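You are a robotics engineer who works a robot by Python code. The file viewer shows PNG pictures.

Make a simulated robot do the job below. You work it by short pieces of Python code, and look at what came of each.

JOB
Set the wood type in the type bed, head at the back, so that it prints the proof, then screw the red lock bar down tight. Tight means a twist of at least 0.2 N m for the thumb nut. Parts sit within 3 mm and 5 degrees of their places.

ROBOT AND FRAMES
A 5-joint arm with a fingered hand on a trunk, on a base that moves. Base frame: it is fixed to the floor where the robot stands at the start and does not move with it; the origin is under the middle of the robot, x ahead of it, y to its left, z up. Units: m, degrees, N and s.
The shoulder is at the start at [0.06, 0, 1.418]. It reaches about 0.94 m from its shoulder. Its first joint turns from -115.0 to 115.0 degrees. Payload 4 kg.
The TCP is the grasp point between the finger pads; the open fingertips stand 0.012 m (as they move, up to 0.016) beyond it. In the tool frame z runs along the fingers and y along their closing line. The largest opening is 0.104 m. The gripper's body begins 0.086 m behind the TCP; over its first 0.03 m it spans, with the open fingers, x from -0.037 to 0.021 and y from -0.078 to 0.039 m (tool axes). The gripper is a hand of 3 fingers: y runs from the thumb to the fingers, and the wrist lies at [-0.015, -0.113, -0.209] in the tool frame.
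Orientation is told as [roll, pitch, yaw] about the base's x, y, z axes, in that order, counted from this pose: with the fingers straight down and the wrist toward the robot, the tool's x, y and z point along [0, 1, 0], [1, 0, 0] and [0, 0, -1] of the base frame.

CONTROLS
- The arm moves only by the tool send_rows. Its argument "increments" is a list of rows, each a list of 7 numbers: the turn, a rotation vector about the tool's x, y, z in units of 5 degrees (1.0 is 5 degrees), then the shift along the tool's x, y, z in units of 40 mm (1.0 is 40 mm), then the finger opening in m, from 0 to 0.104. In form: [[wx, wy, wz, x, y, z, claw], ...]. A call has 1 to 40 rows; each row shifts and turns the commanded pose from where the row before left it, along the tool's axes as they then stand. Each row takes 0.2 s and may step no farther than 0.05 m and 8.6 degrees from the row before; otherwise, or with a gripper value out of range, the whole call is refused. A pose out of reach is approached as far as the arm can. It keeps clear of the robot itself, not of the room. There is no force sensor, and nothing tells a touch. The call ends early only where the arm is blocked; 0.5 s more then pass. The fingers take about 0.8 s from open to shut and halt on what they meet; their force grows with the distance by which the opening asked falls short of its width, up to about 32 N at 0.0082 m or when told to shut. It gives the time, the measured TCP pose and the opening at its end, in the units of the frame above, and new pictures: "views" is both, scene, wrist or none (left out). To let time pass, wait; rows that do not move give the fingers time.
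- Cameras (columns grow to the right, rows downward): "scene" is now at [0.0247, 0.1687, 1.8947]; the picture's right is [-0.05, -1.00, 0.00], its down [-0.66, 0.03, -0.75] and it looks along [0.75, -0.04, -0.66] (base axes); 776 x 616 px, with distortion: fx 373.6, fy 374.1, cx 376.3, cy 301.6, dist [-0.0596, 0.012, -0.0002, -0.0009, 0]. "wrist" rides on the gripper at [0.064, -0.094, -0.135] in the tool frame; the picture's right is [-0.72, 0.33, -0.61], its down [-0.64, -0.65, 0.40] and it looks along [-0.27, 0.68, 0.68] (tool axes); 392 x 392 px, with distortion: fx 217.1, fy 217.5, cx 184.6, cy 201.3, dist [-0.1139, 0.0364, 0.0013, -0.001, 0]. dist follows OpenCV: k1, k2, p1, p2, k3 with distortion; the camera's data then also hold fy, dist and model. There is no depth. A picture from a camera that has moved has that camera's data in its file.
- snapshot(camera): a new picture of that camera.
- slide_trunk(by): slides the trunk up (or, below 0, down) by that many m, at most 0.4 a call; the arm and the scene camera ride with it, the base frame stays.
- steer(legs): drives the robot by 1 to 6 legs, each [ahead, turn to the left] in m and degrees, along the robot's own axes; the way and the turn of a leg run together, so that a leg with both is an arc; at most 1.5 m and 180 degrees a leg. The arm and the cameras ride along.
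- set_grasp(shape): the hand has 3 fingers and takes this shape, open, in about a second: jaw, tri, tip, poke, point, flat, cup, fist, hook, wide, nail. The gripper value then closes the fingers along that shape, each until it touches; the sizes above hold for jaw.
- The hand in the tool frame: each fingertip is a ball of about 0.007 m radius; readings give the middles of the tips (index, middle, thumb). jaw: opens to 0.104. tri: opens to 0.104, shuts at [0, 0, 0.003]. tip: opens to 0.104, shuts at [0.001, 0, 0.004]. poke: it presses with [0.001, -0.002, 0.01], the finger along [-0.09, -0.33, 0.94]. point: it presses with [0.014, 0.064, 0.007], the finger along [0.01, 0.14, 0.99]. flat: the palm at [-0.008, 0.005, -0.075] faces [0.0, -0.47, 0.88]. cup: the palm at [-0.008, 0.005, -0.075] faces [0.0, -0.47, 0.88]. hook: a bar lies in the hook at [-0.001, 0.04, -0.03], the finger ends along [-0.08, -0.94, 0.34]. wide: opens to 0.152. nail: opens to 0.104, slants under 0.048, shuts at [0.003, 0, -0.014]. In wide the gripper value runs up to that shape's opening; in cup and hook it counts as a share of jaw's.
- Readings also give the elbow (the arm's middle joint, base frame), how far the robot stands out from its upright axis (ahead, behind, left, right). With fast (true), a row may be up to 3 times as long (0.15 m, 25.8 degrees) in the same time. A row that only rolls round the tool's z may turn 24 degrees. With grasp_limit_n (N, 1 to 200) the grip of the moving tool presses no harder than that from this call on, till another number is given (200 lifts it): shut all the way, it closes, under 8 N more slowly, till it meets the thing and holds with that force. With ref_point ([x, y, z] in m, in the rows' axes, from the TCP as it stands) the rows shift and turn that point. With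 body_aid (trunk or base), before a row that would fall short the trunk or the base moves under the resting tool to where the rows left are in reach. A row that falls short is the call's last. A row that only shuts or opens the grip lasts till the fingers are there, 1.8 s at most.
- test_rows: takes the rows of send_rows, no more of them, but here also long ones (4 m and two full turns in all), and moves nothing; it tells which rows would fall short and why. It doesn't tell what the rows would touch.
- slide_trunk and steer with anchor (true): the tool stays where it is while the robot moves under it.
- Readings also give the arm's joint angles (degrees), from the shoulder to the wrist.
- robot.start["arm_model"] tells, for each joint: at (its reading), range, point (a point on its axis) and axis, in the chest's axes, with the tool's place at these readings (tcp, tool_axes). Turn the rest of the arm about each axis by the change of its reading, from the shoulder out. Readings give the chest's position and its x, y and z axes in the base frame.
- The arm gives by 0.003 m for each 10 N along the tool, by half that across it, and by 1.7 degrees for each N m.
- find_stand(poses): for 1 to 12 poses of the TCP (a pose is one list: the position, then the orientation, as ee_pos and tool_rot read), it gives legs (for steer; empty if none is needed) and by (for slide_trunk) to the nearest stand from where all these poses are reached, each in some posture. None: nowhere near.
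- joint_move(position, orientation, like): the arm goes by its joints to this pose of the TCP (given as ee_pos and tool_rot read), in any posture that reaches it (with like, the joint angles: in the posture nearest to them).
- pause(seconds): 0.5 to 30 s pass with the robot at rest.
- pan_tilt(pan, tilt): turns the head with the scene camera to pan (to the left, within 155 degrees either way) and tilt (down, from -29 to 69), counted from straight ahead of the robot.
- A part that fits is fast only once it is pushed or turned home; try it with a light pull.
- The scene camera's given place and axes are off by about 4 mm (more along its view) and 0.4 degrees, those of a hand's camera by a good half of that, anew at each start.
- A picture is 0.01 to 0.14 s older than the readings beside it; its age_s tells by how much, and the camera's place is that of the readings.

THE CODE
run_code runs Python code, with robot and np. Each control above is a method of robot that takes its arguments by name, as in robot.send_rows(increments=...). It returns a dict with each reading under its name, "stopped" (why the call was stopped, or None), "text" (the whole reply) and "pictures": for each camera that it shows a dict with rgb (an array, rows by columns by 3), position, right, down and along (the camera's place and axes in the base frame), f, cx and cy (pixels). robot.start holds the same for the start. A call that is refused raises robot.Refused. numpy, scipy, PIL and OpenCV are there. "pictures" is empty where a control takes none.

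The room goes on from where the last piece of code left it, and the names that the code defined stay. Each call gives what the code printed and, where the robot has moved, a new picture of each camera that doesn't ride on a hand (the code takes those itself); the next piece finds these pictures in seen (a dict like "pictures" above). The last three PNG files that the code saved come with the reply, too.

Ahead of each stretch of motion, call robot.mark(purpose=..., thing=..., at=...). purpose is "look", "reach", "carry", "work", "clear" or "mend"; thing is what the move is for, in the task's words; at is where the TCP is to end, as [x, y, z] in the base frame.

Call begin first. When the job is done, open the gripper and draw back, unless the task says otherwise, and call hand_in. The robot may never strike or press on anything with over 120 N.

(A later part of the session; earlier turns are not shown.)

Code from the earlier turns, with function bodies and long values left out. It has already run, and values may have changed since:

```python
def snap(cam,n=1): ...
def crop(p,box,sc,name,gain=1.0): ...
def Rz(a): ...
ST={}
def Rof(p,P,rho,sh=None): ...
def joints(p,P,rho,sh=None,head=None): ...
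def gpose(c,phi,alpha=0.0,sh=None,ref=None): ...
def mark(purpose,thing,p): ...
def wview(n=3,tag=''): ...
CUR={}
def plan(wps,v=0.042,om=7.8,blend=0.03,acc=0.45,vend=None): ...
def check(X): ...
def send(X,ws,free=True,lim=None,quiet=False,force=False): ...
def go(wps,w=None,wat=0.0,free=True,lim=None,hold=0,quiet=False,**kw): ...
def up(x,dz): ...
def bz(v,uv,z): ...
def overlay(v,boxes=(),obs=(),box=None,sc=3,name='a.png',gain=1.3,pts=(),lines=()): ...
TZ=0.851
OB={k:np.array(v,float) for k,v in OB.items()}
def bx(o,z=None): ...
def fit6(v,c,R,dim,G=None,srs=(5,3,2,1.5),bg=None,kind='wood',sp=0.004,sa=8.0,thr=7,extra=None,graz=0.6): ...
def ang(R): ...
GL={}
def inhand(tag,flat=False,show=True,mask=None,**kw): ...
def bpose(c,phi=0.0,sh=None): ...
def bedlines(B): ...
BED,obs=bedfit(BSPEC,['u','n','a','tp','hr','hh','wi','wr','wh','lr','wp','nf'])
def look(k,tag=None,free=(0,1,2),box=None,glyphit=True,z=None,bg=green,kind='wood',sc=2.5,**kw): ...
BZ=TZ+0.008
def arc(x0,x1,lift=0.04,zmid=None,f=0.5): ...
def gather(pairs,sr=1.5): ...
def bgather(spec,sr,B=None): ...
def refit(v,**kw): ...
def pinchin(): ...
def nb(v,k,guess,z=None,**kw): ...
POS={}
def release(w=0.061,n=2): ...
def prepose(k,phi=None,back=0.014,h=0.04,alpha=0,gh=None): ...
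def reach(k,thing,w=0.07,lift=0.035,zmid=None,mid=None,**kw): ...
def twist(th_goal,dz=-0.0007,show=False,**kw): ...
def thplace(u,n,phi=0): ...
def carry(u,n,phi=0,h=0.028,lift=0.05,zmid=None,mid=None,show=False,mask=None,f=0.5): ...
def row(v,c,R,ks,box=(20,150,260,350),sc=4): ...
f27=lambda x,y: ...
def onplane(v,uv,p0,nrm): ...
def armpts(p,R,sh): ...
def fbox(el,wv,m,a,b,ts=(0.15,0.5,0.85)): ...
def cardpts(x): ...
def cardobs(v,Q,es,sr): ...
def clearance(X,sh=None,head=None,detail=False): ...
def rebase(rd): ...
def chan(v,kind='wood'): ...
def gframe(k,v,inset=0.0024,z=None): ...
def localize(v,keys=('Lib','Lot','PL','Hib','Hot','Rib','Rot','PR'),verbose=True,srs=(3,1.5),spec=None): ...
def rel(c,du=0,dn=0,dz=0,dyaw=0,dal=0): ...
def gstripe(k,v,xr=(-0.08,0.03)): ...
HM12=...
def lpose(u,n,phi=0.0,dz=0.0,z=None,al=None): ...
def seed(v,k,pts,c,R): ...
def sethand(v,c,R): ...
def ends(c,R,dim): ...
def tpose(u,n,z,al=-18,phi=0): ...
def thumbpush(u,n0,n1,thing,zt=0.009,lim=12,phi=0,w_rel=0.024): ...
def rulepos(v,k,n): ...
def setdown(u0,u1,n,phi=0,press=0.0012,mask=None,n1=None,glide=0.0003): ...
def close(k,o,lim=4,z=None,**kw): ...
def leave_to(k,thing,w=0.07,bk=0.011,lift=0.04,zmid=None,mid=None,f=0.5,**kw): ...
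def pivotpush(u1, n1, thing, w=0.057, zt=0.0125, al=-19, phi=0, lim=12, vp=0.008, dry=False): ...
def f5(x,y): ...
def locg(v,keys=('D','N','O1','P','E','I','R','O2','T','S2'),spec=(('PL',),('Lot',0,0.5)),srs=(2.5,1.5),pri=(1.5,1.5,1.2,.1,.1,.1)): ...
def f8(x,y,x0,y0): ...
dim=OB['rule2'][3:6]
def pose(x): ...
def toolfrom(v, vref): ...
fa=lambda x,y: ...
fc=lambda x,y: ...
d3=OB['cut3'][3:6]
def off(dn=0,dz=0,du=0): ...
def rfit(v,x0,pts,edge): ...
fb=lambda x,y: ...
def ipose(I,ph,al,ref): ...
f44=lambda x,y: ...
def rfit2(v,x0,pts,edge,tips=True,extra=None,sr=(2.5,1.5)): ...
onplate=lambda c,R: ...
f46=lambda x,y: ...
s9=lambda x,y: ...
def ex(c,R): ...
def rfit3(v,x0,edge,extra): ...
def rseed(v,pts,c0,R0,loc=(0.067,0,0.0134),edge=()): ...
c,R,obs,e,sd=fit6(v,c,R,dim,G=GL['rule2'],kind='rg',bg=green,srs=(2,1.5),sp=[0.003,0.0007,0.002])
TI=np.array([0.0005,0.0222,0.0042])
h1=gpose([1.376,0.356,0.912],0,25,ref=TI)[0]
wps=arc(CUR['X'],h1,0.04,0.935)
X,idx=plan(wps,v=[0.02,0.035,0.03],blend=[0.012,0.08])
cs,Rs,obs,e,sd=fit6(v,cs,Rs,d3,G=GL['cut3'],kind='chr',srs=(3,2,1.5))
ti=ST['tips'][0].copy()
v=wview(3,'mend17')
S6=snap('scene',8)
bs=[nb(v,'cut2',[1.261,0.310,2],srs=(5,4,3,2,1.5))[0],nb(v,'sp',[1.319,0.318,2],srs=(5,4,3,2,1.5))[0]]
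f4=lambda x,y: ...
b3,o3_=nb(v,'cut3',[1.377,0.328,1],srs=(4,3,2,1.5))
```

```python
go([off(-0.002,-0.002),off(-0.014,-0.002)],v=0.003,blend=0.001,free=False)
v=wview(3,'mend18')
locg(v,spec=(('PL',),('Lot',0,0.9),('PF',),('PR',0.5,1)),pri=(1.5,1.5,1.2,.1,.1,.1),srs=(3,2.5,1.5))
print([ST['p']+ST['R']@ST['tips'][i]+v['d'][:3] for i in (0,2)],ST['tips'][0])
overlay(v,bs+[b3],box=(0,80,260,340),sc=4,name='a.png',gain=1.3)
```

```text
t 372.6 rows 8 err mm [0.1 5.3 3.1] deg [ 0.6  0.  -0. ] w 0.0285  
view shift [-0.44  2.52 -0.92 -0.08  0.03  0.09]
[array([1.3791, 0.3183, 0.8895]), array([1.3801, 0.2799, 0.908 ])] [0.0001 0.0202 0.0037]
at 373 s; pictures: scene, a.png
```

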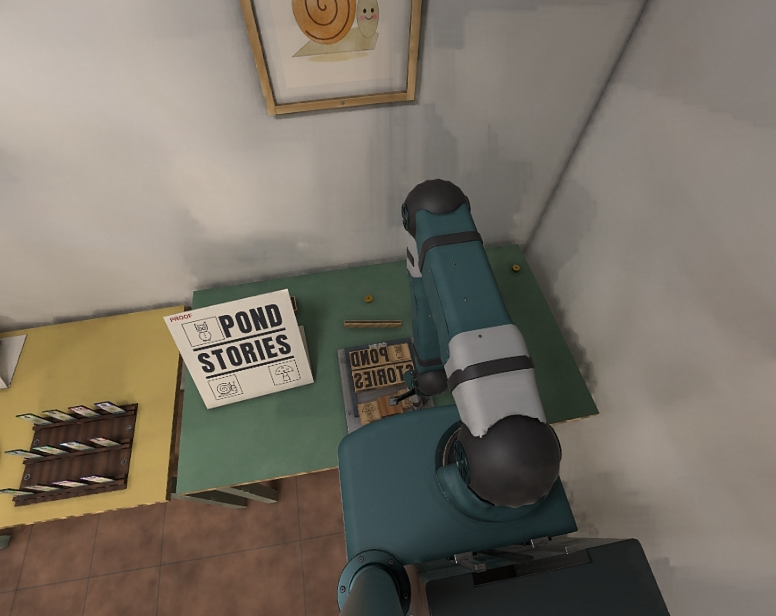

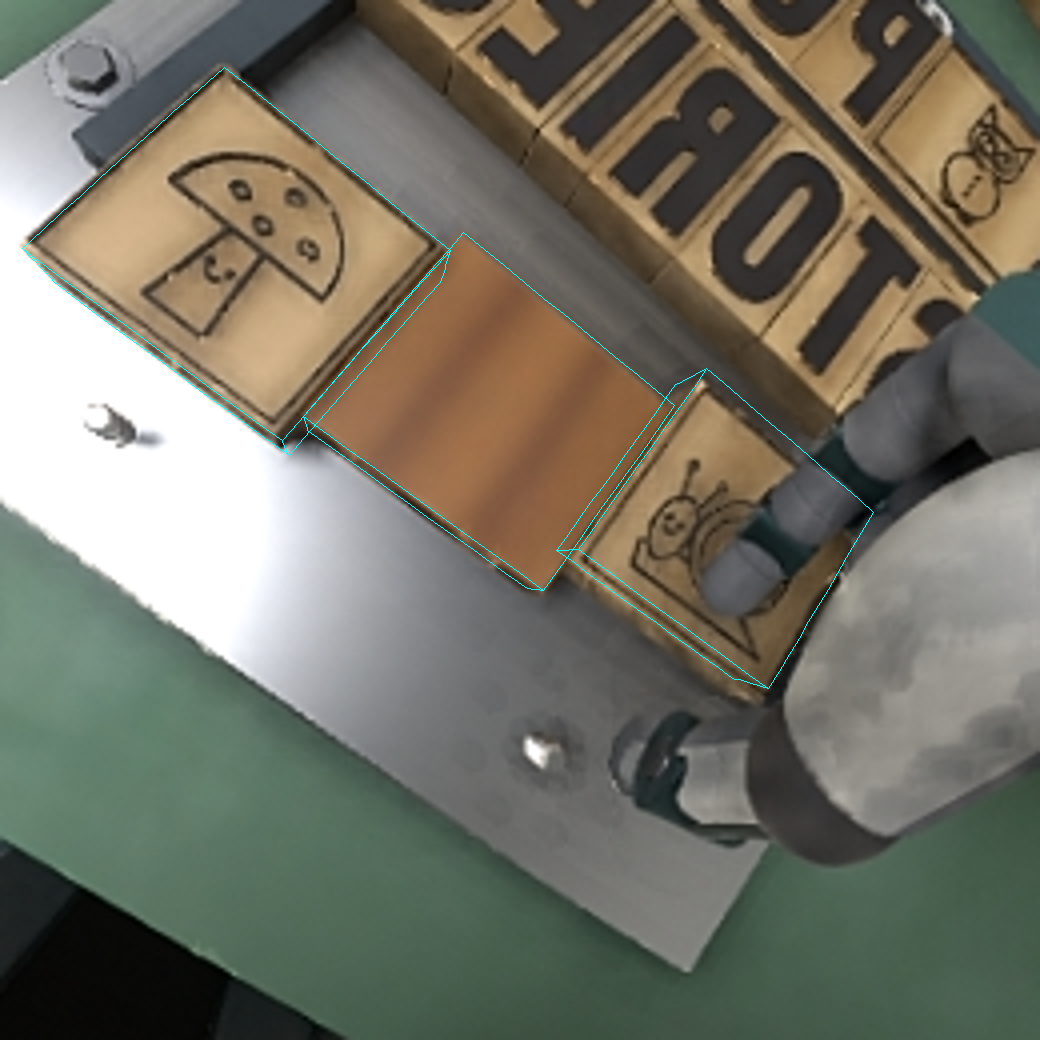

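```python
b3,o3_=nb(v,'cut3',[1.376,0.3295,2],srs=(4,3,2,1.5))
TI6=np.array([0.0002,0.0372,0.0042])
w1=up(CUR['X'],0.016); w2=gpose([1.383,0.3595,0.899],0,11,ref=TI6)[0]
X,idx=plan([w1,w2],v=[0.008,0.012],blend=0.006); print(check(X)[0][-1],check(X)[1].any())
for n in (0.361,0.348): x=gpose([1.383,n,0.885],0,11,ref=TI6)[0]; print(joints(x[:3],x[3],x[4]))
go([w1,w2],v=[0.008,0.012],blend=0.006,w=0.06,wat=0.9,free=False)
v=wview(3,'mend19')
locg(v,spec=(('PL',),('Lot',0,0.9),('PF',),('PR',0.5,1)),pri=(1.5,1.5,1.2,.1,.1,.1),srs=(3,2.5,1.5))
print([ST['p']+ST['R']@ST['tips'][i]+v['d'][:3] for i in (0,2)],ST['tips'][0])
bs=[nb(v,k,POS[k],srs=(4,3,2,1.5))[0] for k in('cut2','sp','cut3')]
overlay(v,bs,box=(0,80,260,340),sc=4,name='a.png',gain=1.3)
```

```text
cut3 [1.376  0.3291 0.859 ] [2.2 0.3 0.7] rms 0.33 [144, 89]
[ -1.0627  78.1835 136.0762 -60.311   -0.6202] False
(array([ -1.0653,  80.4991, 133.6784, -60.2287,  -0.617 ]), np.float64(0.3419790564690669))
(array([ -1.0417,  81.7612, 134.8763, -62.6888,  -0.6459]), np.float64(0.335605863324199))
t 374.4 rows 7 err mm [ 1.7  0.9 -0.6] deg [-0.1  0.1 -0.2] w 0.0605  
view shift [-1.47  2.98  0.22 -0.05  0.04  0.17]
[array([1.3836, 0.3627, 0.8992]), array([1.3827, 0.2898, 0.914 ])] [-0.0001  0.0364  0.0037]
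  cut2 [1.2618 0.3099 0.8598] [ 2.   0.3 -0.5] rms 0.43 [116, 82]
  sp [1.3184 0.3186 0.8587] [2.4 0.2 0.1] rms 0.33 [187, 0]
  cut3 [1.3762 0.3294 0.8589] [2.2 0.2 0.5] rms 0.38 [155, 101]
at 374 s; pictures: scene, a.png
```

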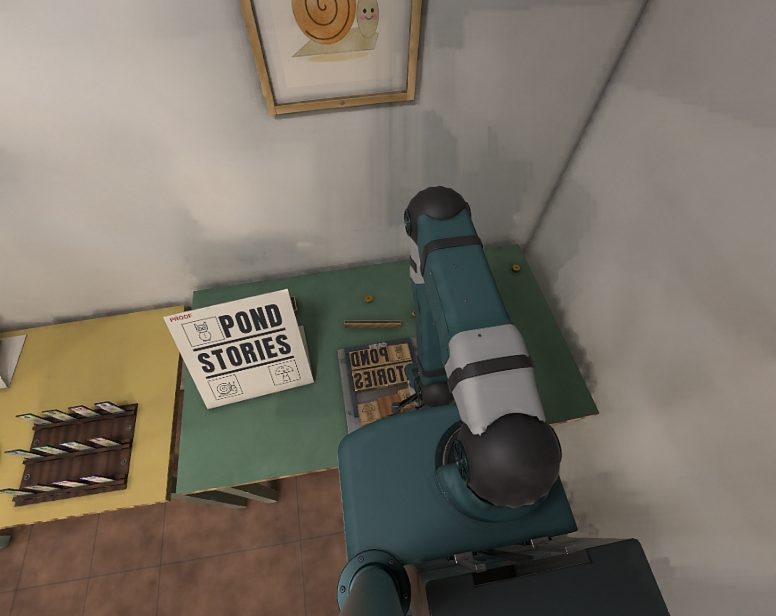

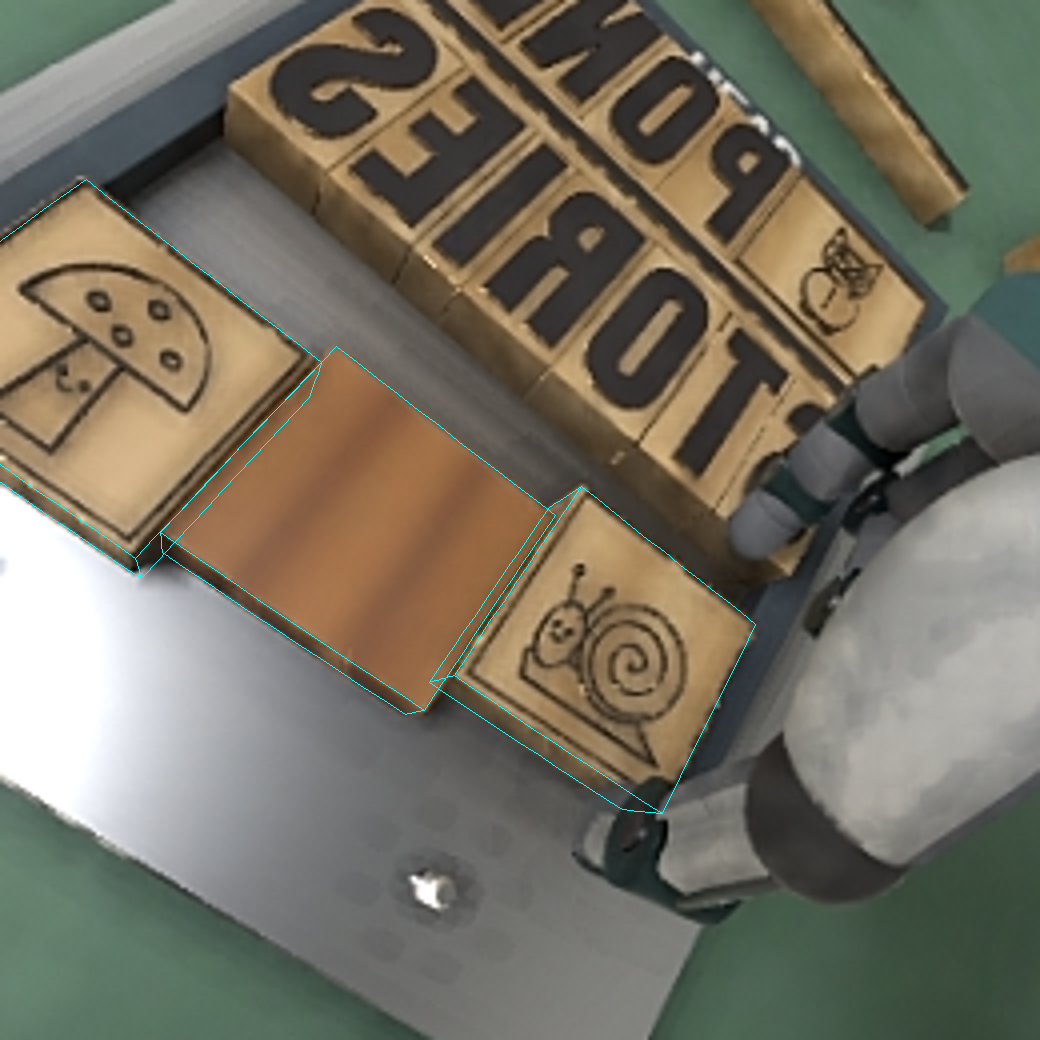

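```python
ti=ST['tips'][0].copy()
go([ipose([1.3836,0.362,0.8845],0,11,ti),ipose([1.3836,0.347,0.8835],0,11,ti)],v=[0.005,0.004],blend=0.001,free=False)
v=wview(3,'mend20')
locg(v,spec=(('PL',),('Lot',0,0.9),('PF',),('PR',0.5,1)),pri=(1.5,1.5,1.2,.1,.1,.1),srs=(3,2.5,1.5))
print([ST['p']+ST['R']@ST['tips'][i]+v['d'][:3] for i in (0,2)],ST['tips'][0])
overlay(v,bs,box=(0,80,260,340),sc=4,name='a.png',gain=1.3)
```

```text
t 376.5 rows 9 err mm [-0.   3.6 -1. ] deg [-0.1  0.1 -0.1] w 0.0609  
view shift [-0.54  2.35  0.34 -0.11  0.01  0.14]
[array([1.3829, 0.349 , 0.8832]), array([1.382 , 0.2761, 0.898 ])] [-0.0001  0.0364  0.0037]
at 377 s; pictures: scene, a.png
```

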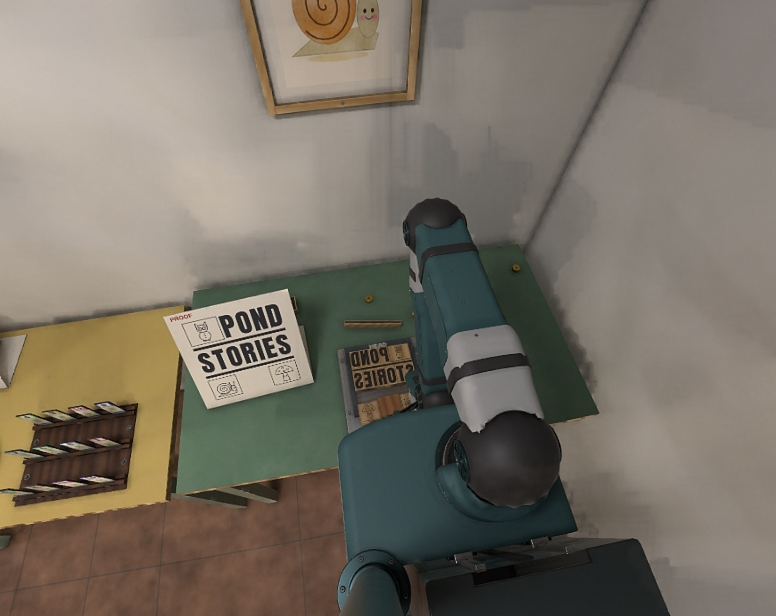

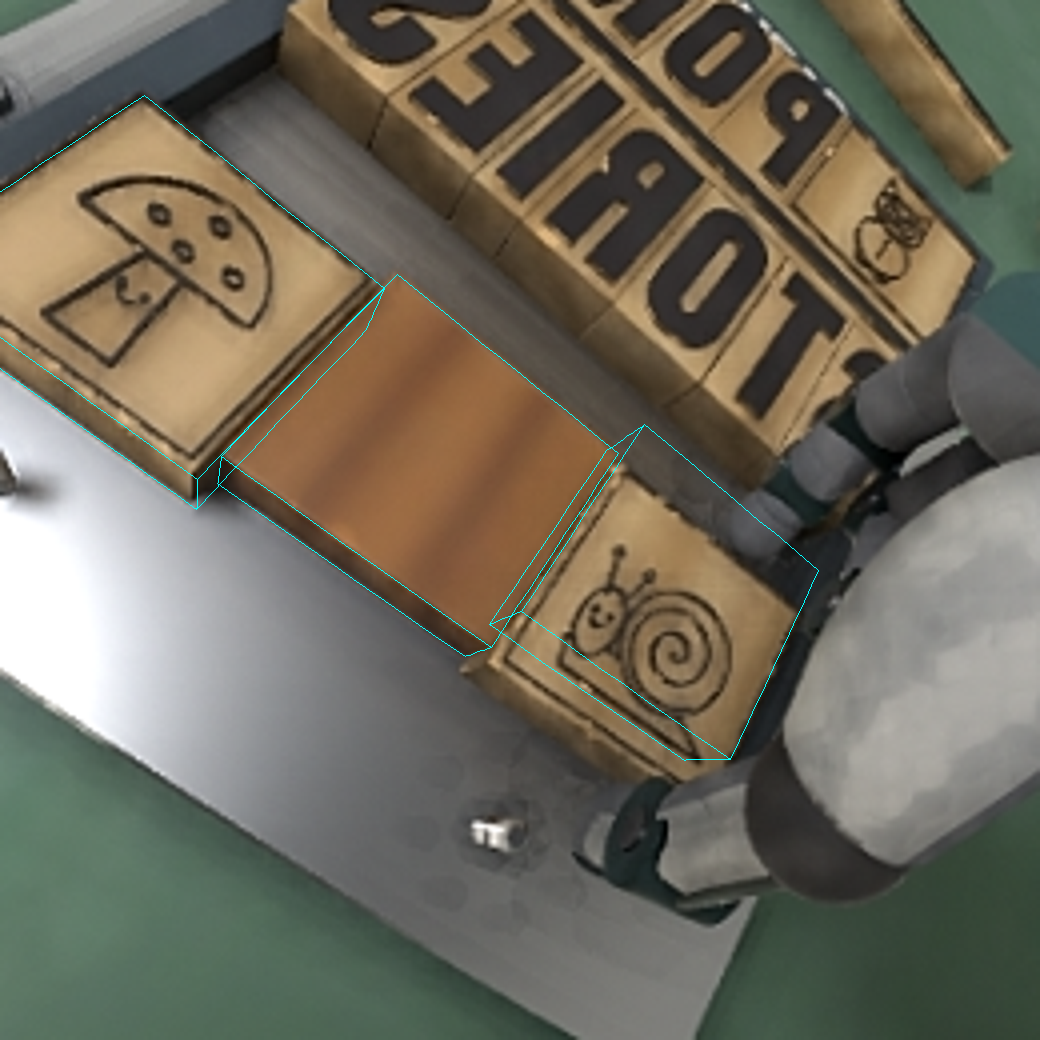

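```python
b3,_=nb(v,'cut3',[1.3765,0.317,1],srs=(4,3,2,1.5))
g,pre,th=prepose('rule2',back=0.004,h=0.03,gh=0.0165); print(th)
mark('mend','rule under the second row',g)
b=off(0.003,0.004); wps=[b]+arc(b,pre,0.025,0.92)
kw=dict(v=[0.006,0.02,0.035,0.03],blend=[0.002,0.012,0.08]); X,idx=plan(wps,**kw); print(clearance(X[3:]))
go(wps,w=0.032,wat=2.0,**kw)
v,o2=look('rule2',kind='rg')
```

```text
cut3 [1.3767 0.3172 0.8588] [1.9 0.2 0.7] rms 0.42 [157, 102]
12.37724755226999
{'table': 0.044, 'wall': 0.186, 'card': 0.143, 'rwall': 0.507}
t 379.6 rows 13 err mm [ 0.9  4.8 -3.1] deg [-0.1  0.1 -0.2] w 0.0328  
rule2 was [ 1.3164  0.5756 -9.96  ] now [  1.3164   0.5755 -10.1442   0.171    0.0124   0.0206] n 142 rms 0.52
at 380 s; pictures: scene, a.png
```

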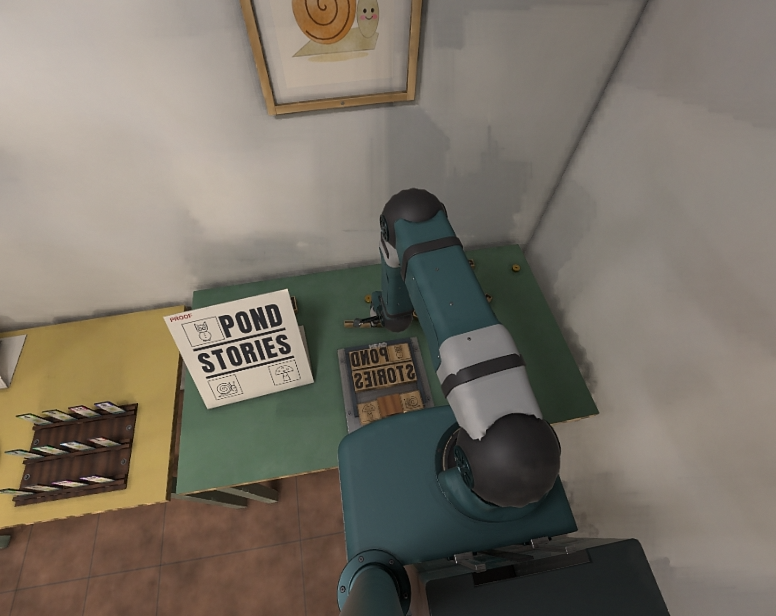

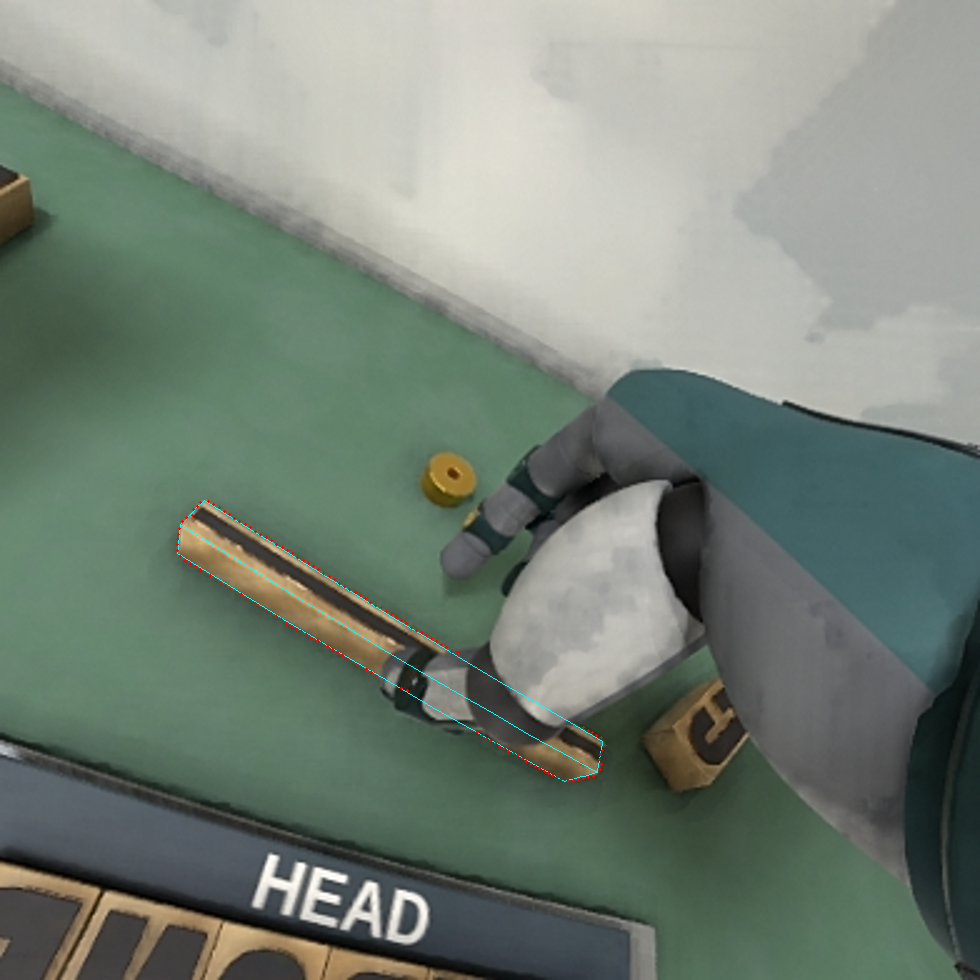

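```python
OB['rule2']=o2
g,th=gpose([o2[0],o2[1],TZ+0.0162],o2[2]); go([up(g,0.015),g],v=[0.014,0.008],blend=0.006,free=False)
for i in (0,2): print(((Rz(o2[2]).T@(ST['p']+ST['R']@ST['tips'][i]-[o2[0],o2[1],TZ]))*1e3).round(1))
```

```text
t 380.9 rows 5 err mm [ 0.3 -0.4 -0.1] deg [-0.1 -0.1  0.1] w 0.0328  
[ 0.7 25.1 15.2]
[  1.3 -22.5  15.9]
at 381 s; pictures: scene
```

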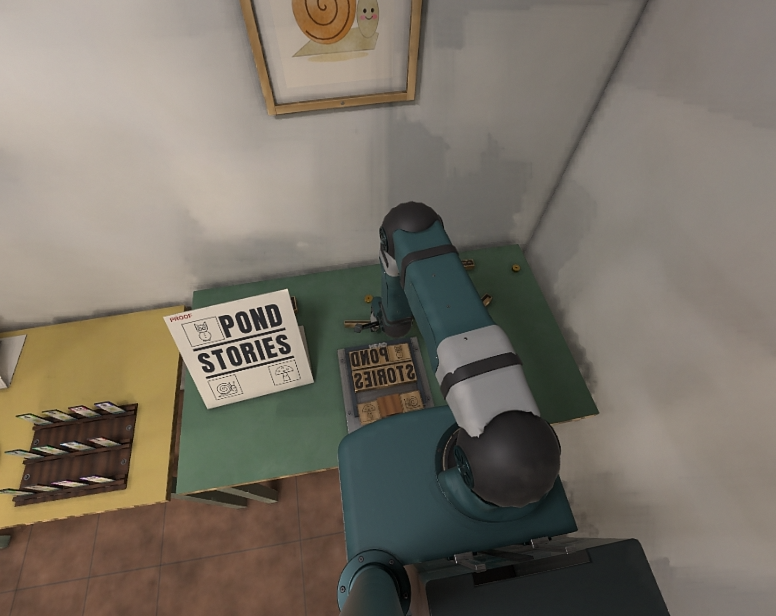

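```python
v,c,R=close('rule2',o2,lim=4,kind='rg',mask=HM12,show=False)
hov,t=bpose([1.320,0.356,BZ+0.036],0); print(hov,t)
wps=arc(CUR['X'],hov,0.045,0.925); X,_=plan(wps,v=0.03,blend=[0.02,0.08]); print(clearance(X[1:]))
go(wps,v=0.03,blend=[0.02,0.08],free=False)
v,c,R=inhand('rule2h2',kind='chr',mask=HM12,show=False,bg=lambda c:np.ones(len(c),bool),srs=(4,3,2,1.5))
locg(v,keys=('D','N','O1','P','S2'),spec=(('PL',),('Lot',0,0.9),('PF',),('PR',0.8,1)),pri=(1.5,1.5,1.2,.1,.1,.1),srs=(3,2.5,1.5))
c=c+v['d'][:3]; ends(c,R,dim); print(ST['tips'])
overlay(v,[(c,R,dim)],sc=2.7,name='a.png',gain=1.3)
```

```text
grip t 382.4 w 0.0074 tips [0.0016, 0.0107, 0.004] [0.0008, -0.0139, 0.0026] dp [ 0.4 -0.3  0.1]
rule2 at [1.3166 0.5739 0.8539] yaw,tilts [-8.7 -2.8 -0.2] rms 0.16 n [141, 76] sd [0.3 0.2 0.3 0.4 0.4 0.3] pinch in block [ 0.   0.5 14.8]
[ 1.3201  0.3583  0.9151 -3.8327 14.8149] [-0.0598  0.0576 -3.0075]
{'table': 0.04, 'wall': 0.183, 'card': 0.142, 'rwall': 0.533}
t 385.3 rows 11 err mm [-0.3  1.9  0.3] deg [-0.2 -0.  -0. ] w 0.0072  
rule2 at [1.3199 0.3574 0.8973] yaw,tilts [-0.6 -0.5 -1.6] rms 0.29 n [134, 73] sd [0.3 0.2 0.3 0.4 0.4 0.3] pinch in block [-0.6  0.9 14.8]
view shift [ 0.76  1.52 -1.09 -0.04  0.02 -0.03]
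ends bottom [1.2352 0.3597 0.8938] [1.4062 0.358  0.8986] rails 1.2323 1.4054 plate 0.861
[[ 0.0016  0.0107  0.004 ]
 [-0.0084 -0.0028 -0.0543]
 [ 0.0008 -0.0139  0.0026]]
at 385 s; pictures: scene, a.png
```

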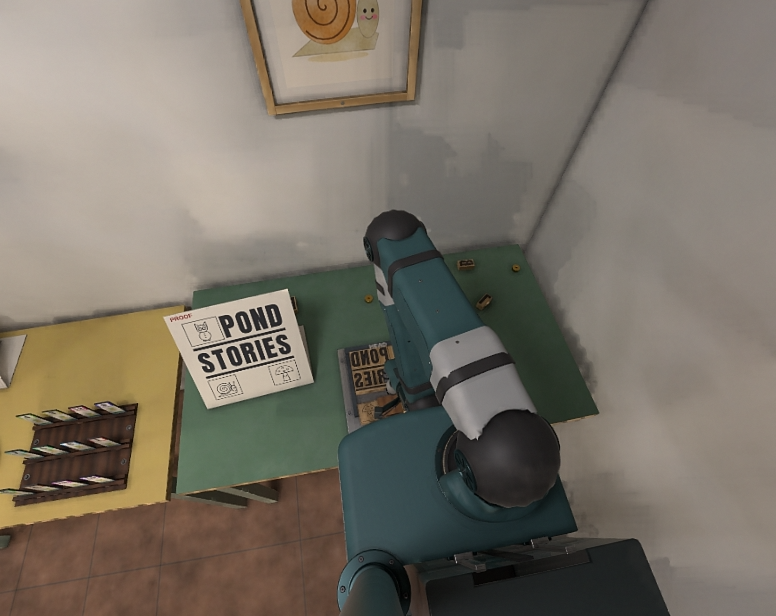

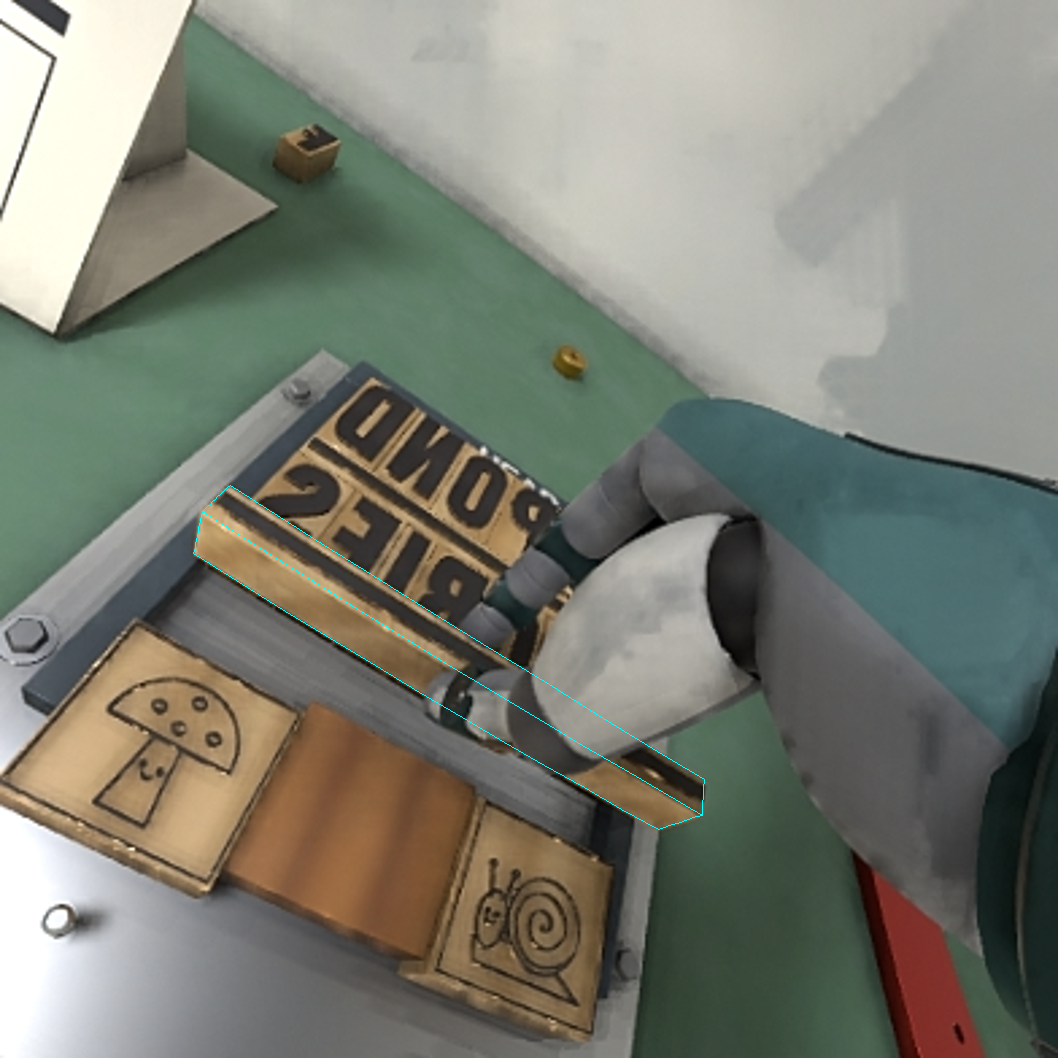

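```python
cl=c-v['d'][:3]
go([rel(cl,du=-0.0018,dn=-0.0035,dz=-0.008,dyaw=0.6),rel(cl,du=-0.0018,dn=-0.0035,dz=-0.0195,dyaw=0.6)],v=[0.008,0.005],blend=0.003,free=False)
allok=lambda c:np.ones(len(c),bool)
def rulehand(tag):
    v,c,R=inhand(tag,kind='chr',mask=HM12,show=False,srs=(2,1.5),sp=[0.002,0.001,0.001],sa=[1.5,2,2])
    locg(v,keys=('D','N','O1','P','S2'),spec=(('PL',),('Lot',0,0.9),('PF',),('PR',0.8,1),('Rot',0.85,1)),pri=(1.5,1.5,1.2,.1,.1,.1),srs=(3,2.5,1.5))
    c=c+v['d'][:3]; ends(c,R,dim); print([ST['p']+ST['R']@ST['tips'][i]+v['d'][:3] for i in (0,2)])
    overlay(v,[(c,R,dim)],lines=[bedlines(BED)[k] for k in('Lit','Rit','Lot','Rot')],box=(20,130,300,370),sc=3.8,name='a.png',gain=1.4); return v,c,R
v,c,R=rulehand('rule2h3')
```

```text
t 386.8 rows 6 err mm [ 0.1  0.2 -1.4] deg [0.2 0.  0.1] w 0.0065  
rule2 at [1.318  0.353  0.8752] yaw,tilts [ 0.4  1.9 -2.2] rms 0.31 n [120, 75] sd [0.3 0.2 0.3 0.4 0.4 0.3] pinch in block [ 0.1  0.7 15.7]
view shift [-0.32  2.06  0.6  -0.04  0.06 -0.08]
ends bottom [1.2322 0.3546 0.8725] [1.4031 0.3555 0.8791] rails 1.2323 1.4054 plate 0.861
[array([1.3165, 0.366 , 0.8914]), array([1.3167, 0.3433, 0.8916])]
at 387 s; pictures: scene, a.png
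```

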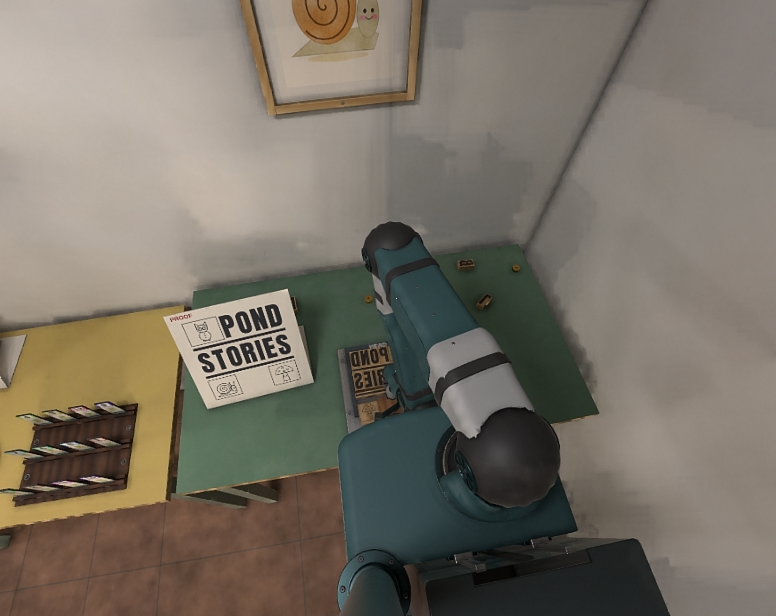

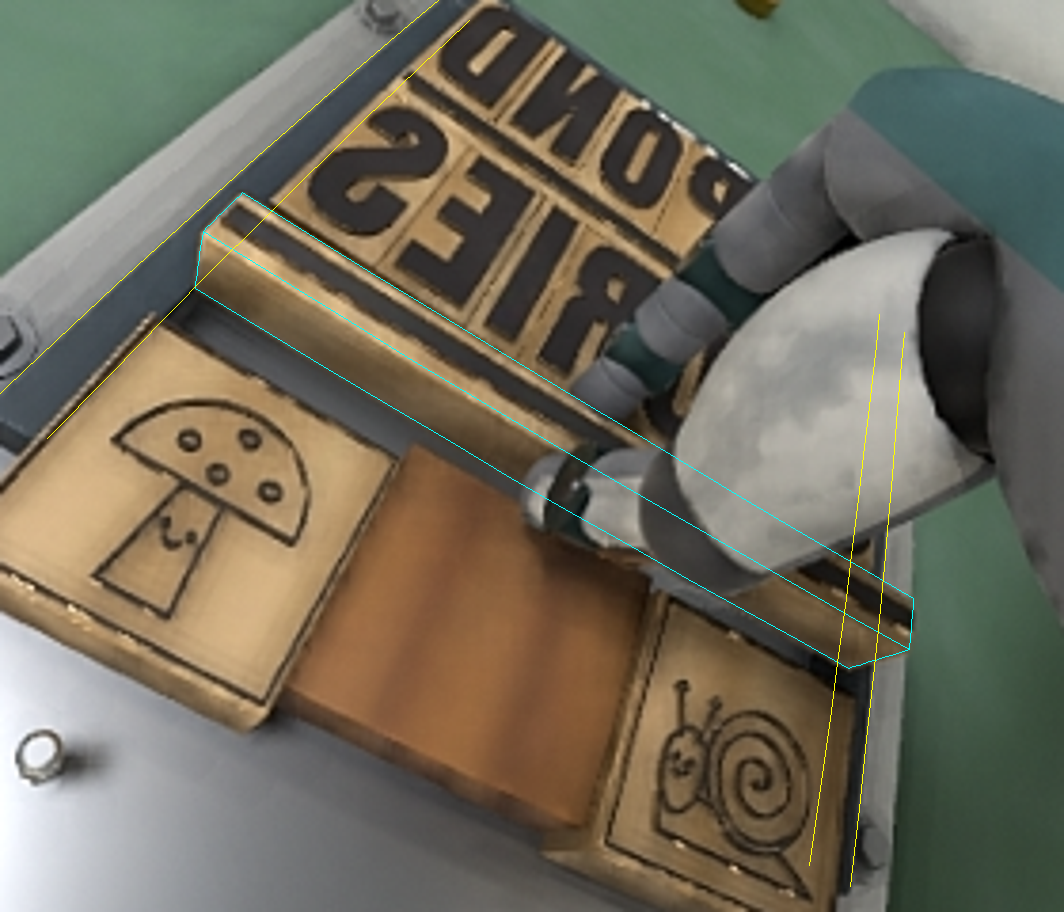

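```python
go([off(0,0,0.0012),off(0,-0.0027,0.0012)],v=0.002,blend=0.0003,free=False)
v,c,R=rulehand('rule2h4')
```

```text
t 387.9 rows 5 err mm [-0.2 -0.2  0.4] deg [ 0.2 -0.1  0.1] w 0.0056  
rule2 at [1.3192 0.3528 0.8743] yaw,tilts [ 0.4  2.7 -2.8] rms 0.28 n [135, 74] sd [0.3 0.2 0.3 0.4 0.4 0.2] pinch in block [ 0.   0.8 15.7]
view shift [ 0.26  2.11 -0.31 -0.03  0.01 -0.03]
ends bottom [1.234  0.3545 0.8699] [1.4048 0.3554 0.8781] rails 1.2323 1.4054 plate 0.861
[array([1.318 , 0.3657, 0.8896]), array([1.3182, 0.3431, 0.8898])]
at 388 s; pictures: scene, a.png
```

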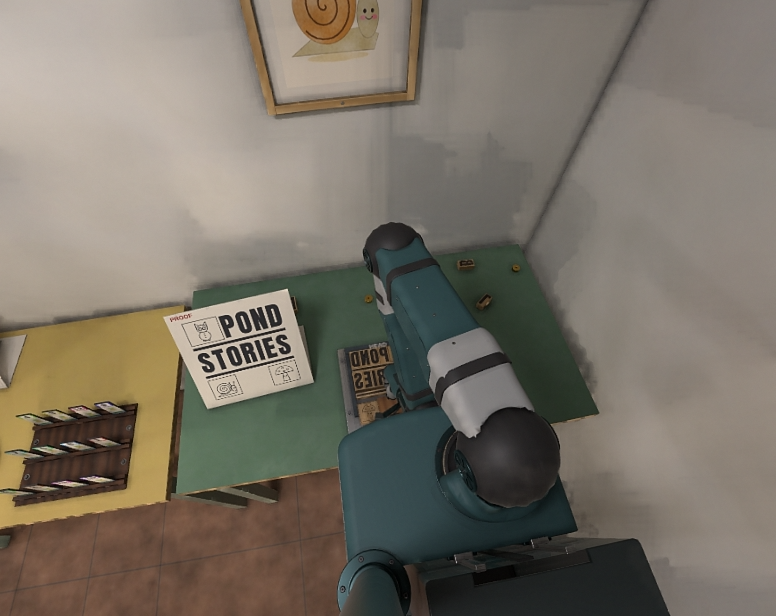

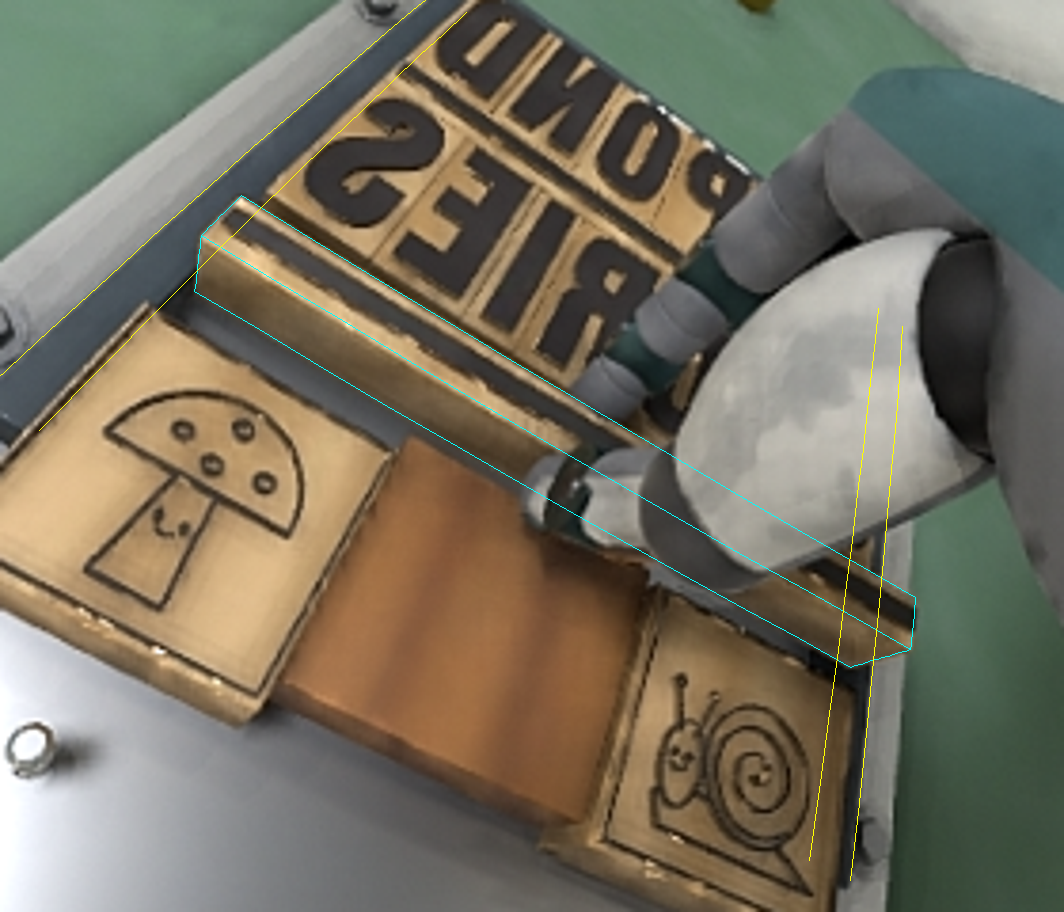

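```python
go([off(0,0,-0.0011)],v=0.002,free=False)
release(0.019,n=3)
v=wview(3,'rule2in'); v['mask']=HM12
locg(v,keys=('D','N','O1','P','S2'),spec=(('PL',),('Lot',0,0.9),('PF',),('PR',0.8,1),('Rot',0.85,1)),pri=(1.5,1.5,1.2,.1,.1,.1),srs=(3,2.5,1.5))
overlay(v,[bx([1.3188,0.355,0,*dim],BZ)],box=(20,130,300,370),sc=3.8,name='a.png',gain=1.4)
```

```text
t 388.6 rows 3 err mm [0.4 0.3 0.8] deg [0.1 0.  0. ] w 0.0056  
released 0.0164
view shift [-0.21  1.79 -0.71 -0.04  0.01 -0.02]
at 390 s; pictures: scene, a.png
```

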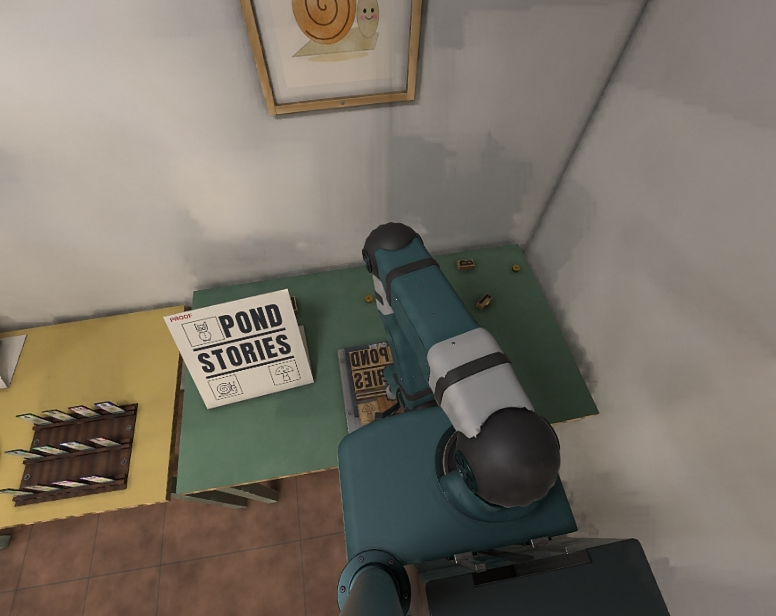

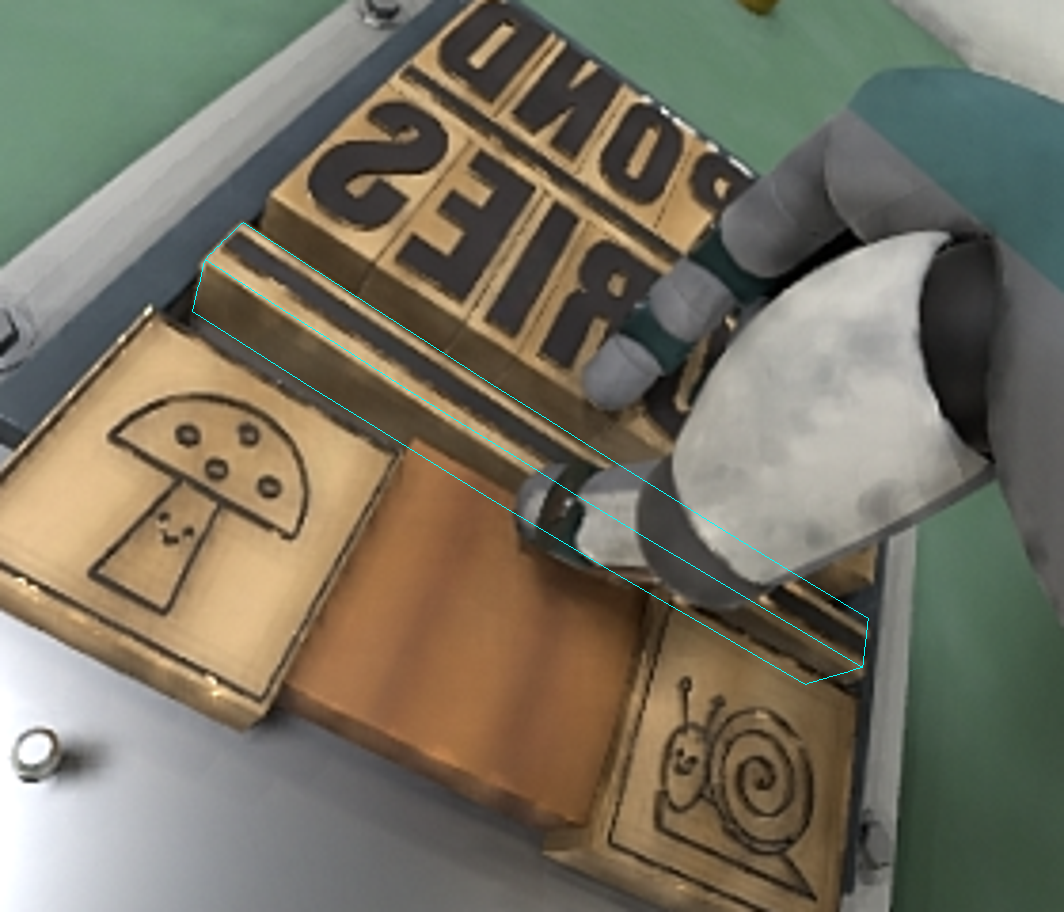

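```python
THW=np.array([0.0002,-0.038,0.003])
tp6=lambda u,n,z,al=-19: gpose((u,n,z),0,al,ref=THW)[0]
def push3(u0,n0,u1,n1,thing,back=None,z0=0.0165,z1=0.0135,al=-19,stop=False):
    mark('work',thing,tp6(u1,n1,BZ+z1,al))
    x0=CUR['X']; wps=[]
    if back: x0=off(-back,0.003); wps.append(x0)
    wps+=[up(x0,0.022),tp6(u0,n0,BZ+0.040,al),tp6(u0,n0,BZ+z0,al)]
    if not stop: wps.append(tp6(u1,n1,BZ+z1,al))
    vs=([0.006] if back else [])+[0.015,0.025,0.010,0.007]; bl=([0.002] if back else [])+[0.008,0.008,0.002]
    X,idx=plan(wps,v=vs,blend=bl); J,bad=check(X); print(len(X),bad.any(),J.min(0).round(),J.max(0).round(),clearance(X))
    send(X,[CUR['w'] if i<(1.95 if back else 0.95) else 0.06 for i in idx],free=False,lim=12)
def seen3(tag,guess):
    v=wview(3,tag)
    locg(v,keys=('D','N','O1','P','S2','E','I','R'),spec=(('PL',),('Lot',0,0.9),('PF',),('PR',0.8,1)),pri=(1.5,1.5,1.2,.1,.1,.1),srs=(3,2.5,1.5))
    print([ST['p']+ST['R']@ST['tips'][i]+v['d'][:3] for i in (0,2)],ST['tips'][2])
    bs=[nb(v,k,g,srs=(3,2,1.5))[0] for k,g in guess.items()]
    overlay(v,bs,box=(0,90,300,392),sc=3.4,name='a.png',gain=1.4); return v
push3(1.247,0.2695,1.254,0.3012,'mushroom cut')
v=seen3('push3a',dict(cut2=[1.2605,0.332,0]))
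```

```text
14 False [ -28.   85.  121. -113.   15.] [-13. 108. 134. -79.  32.] {'table': 0.018, 'wall': 0.405, 'card': 0.139, 'rwall': 0.534}
t 393.3 rows 14 err mm [-1.  -1.6  1.5] deg [-0.1  0.1  0.1] w 0.0621  
view shift [ 0.68  2.65  1.1   0.01 -0.03  0.02]
[array([1.2533, 0.3737, 0.8996]), array([1.2543, 0.3001, 0.8768])] [-0.0002 -0.0401  0.0025]
  cut2 [1.2609 0.3333 0.8595] [-0.1 -0.8  0. ] rms 0.34 [124, 66]
at 393 s; pictures: scene, a.png
```

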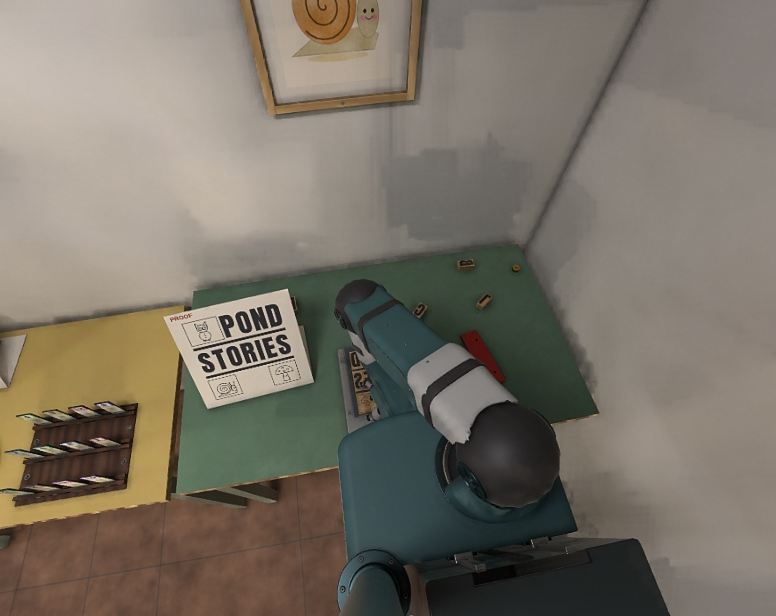

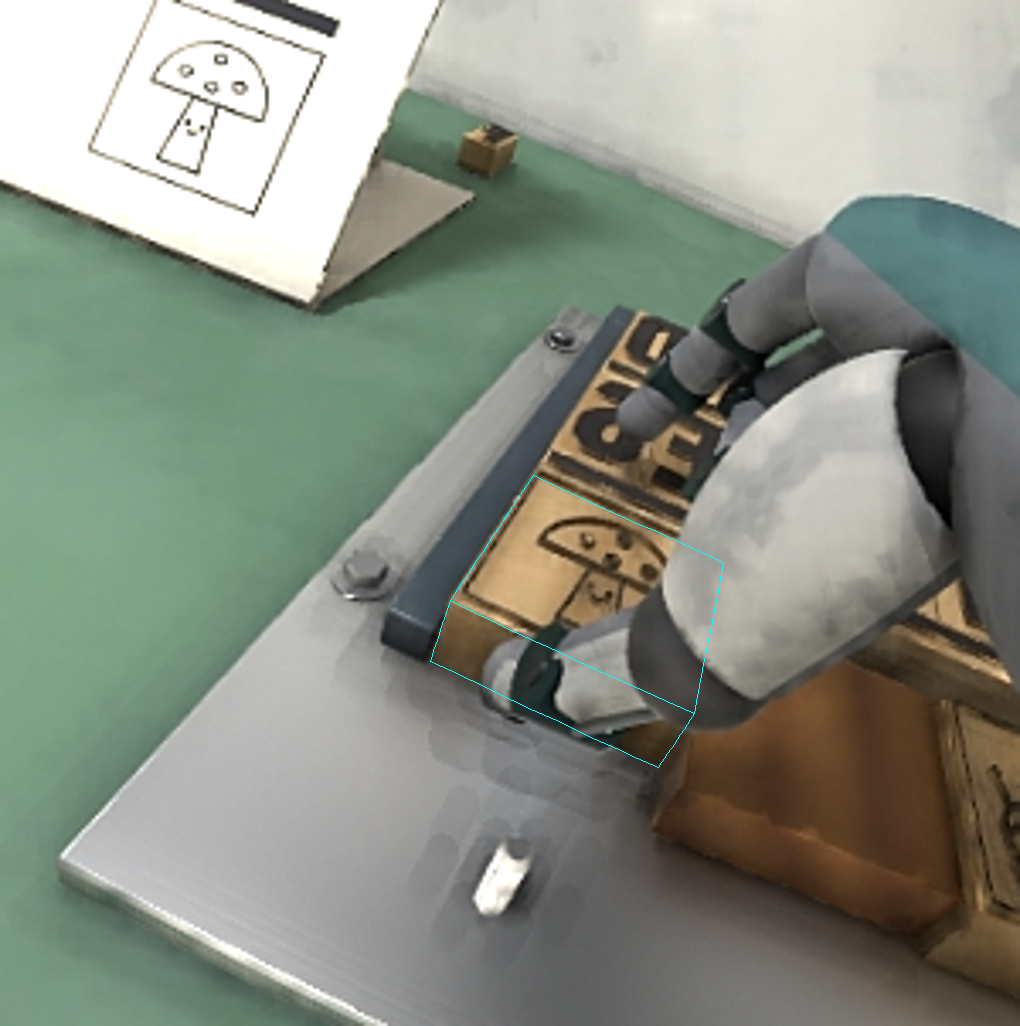

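```python
b,_=nb(v,'sp',[1.3185,0.319,1],srs=(3,2,1.5))
push3(1.319,0.279,1.319,0.3008,'spacer',back=0.007,z0=0.0135,z1=0.012,al=-20)
v=seen3('push3b',dict(cut2=[1.2605,0.333,0],sp=[1.3185,0.333,0]))
```

```text
sp [1.3196 0.3189 0.8601] [ 0.7 -0.5  0.2] rms 0.21 [79, 0]
13 False [ -25.  101.  122. -112.   14.] [ -13.  106.  130. -107.   28.] {'table': 0.019, 'wall': 0.436, 'card': 0.14, 'rwall': 0.517}
t 396.4 rows 13 err mm [-0.2  0.1  0.9] deg [-0.2 -0.2 -0. ] w 0.0653  
view shift [-0.69  3.64  0.72 -0.01 -0.02  0.05]
[array([1.3181, 0.3756, 0.8984]), array([1.3179, 0.3014, 0.8745])] [ 0.0006 -0.041   0.0023]
  cut2 [1.2608 0.3343 0.8592] [-0.3 -1.  -0.1] rms 0.41 [199, 115]
  sp [1.3186 0.3342 0.8594] [-0.7 -1.1 -0.2] rms 0.26 [119, 0]
at 396 s; pictures: scene, a.png
```

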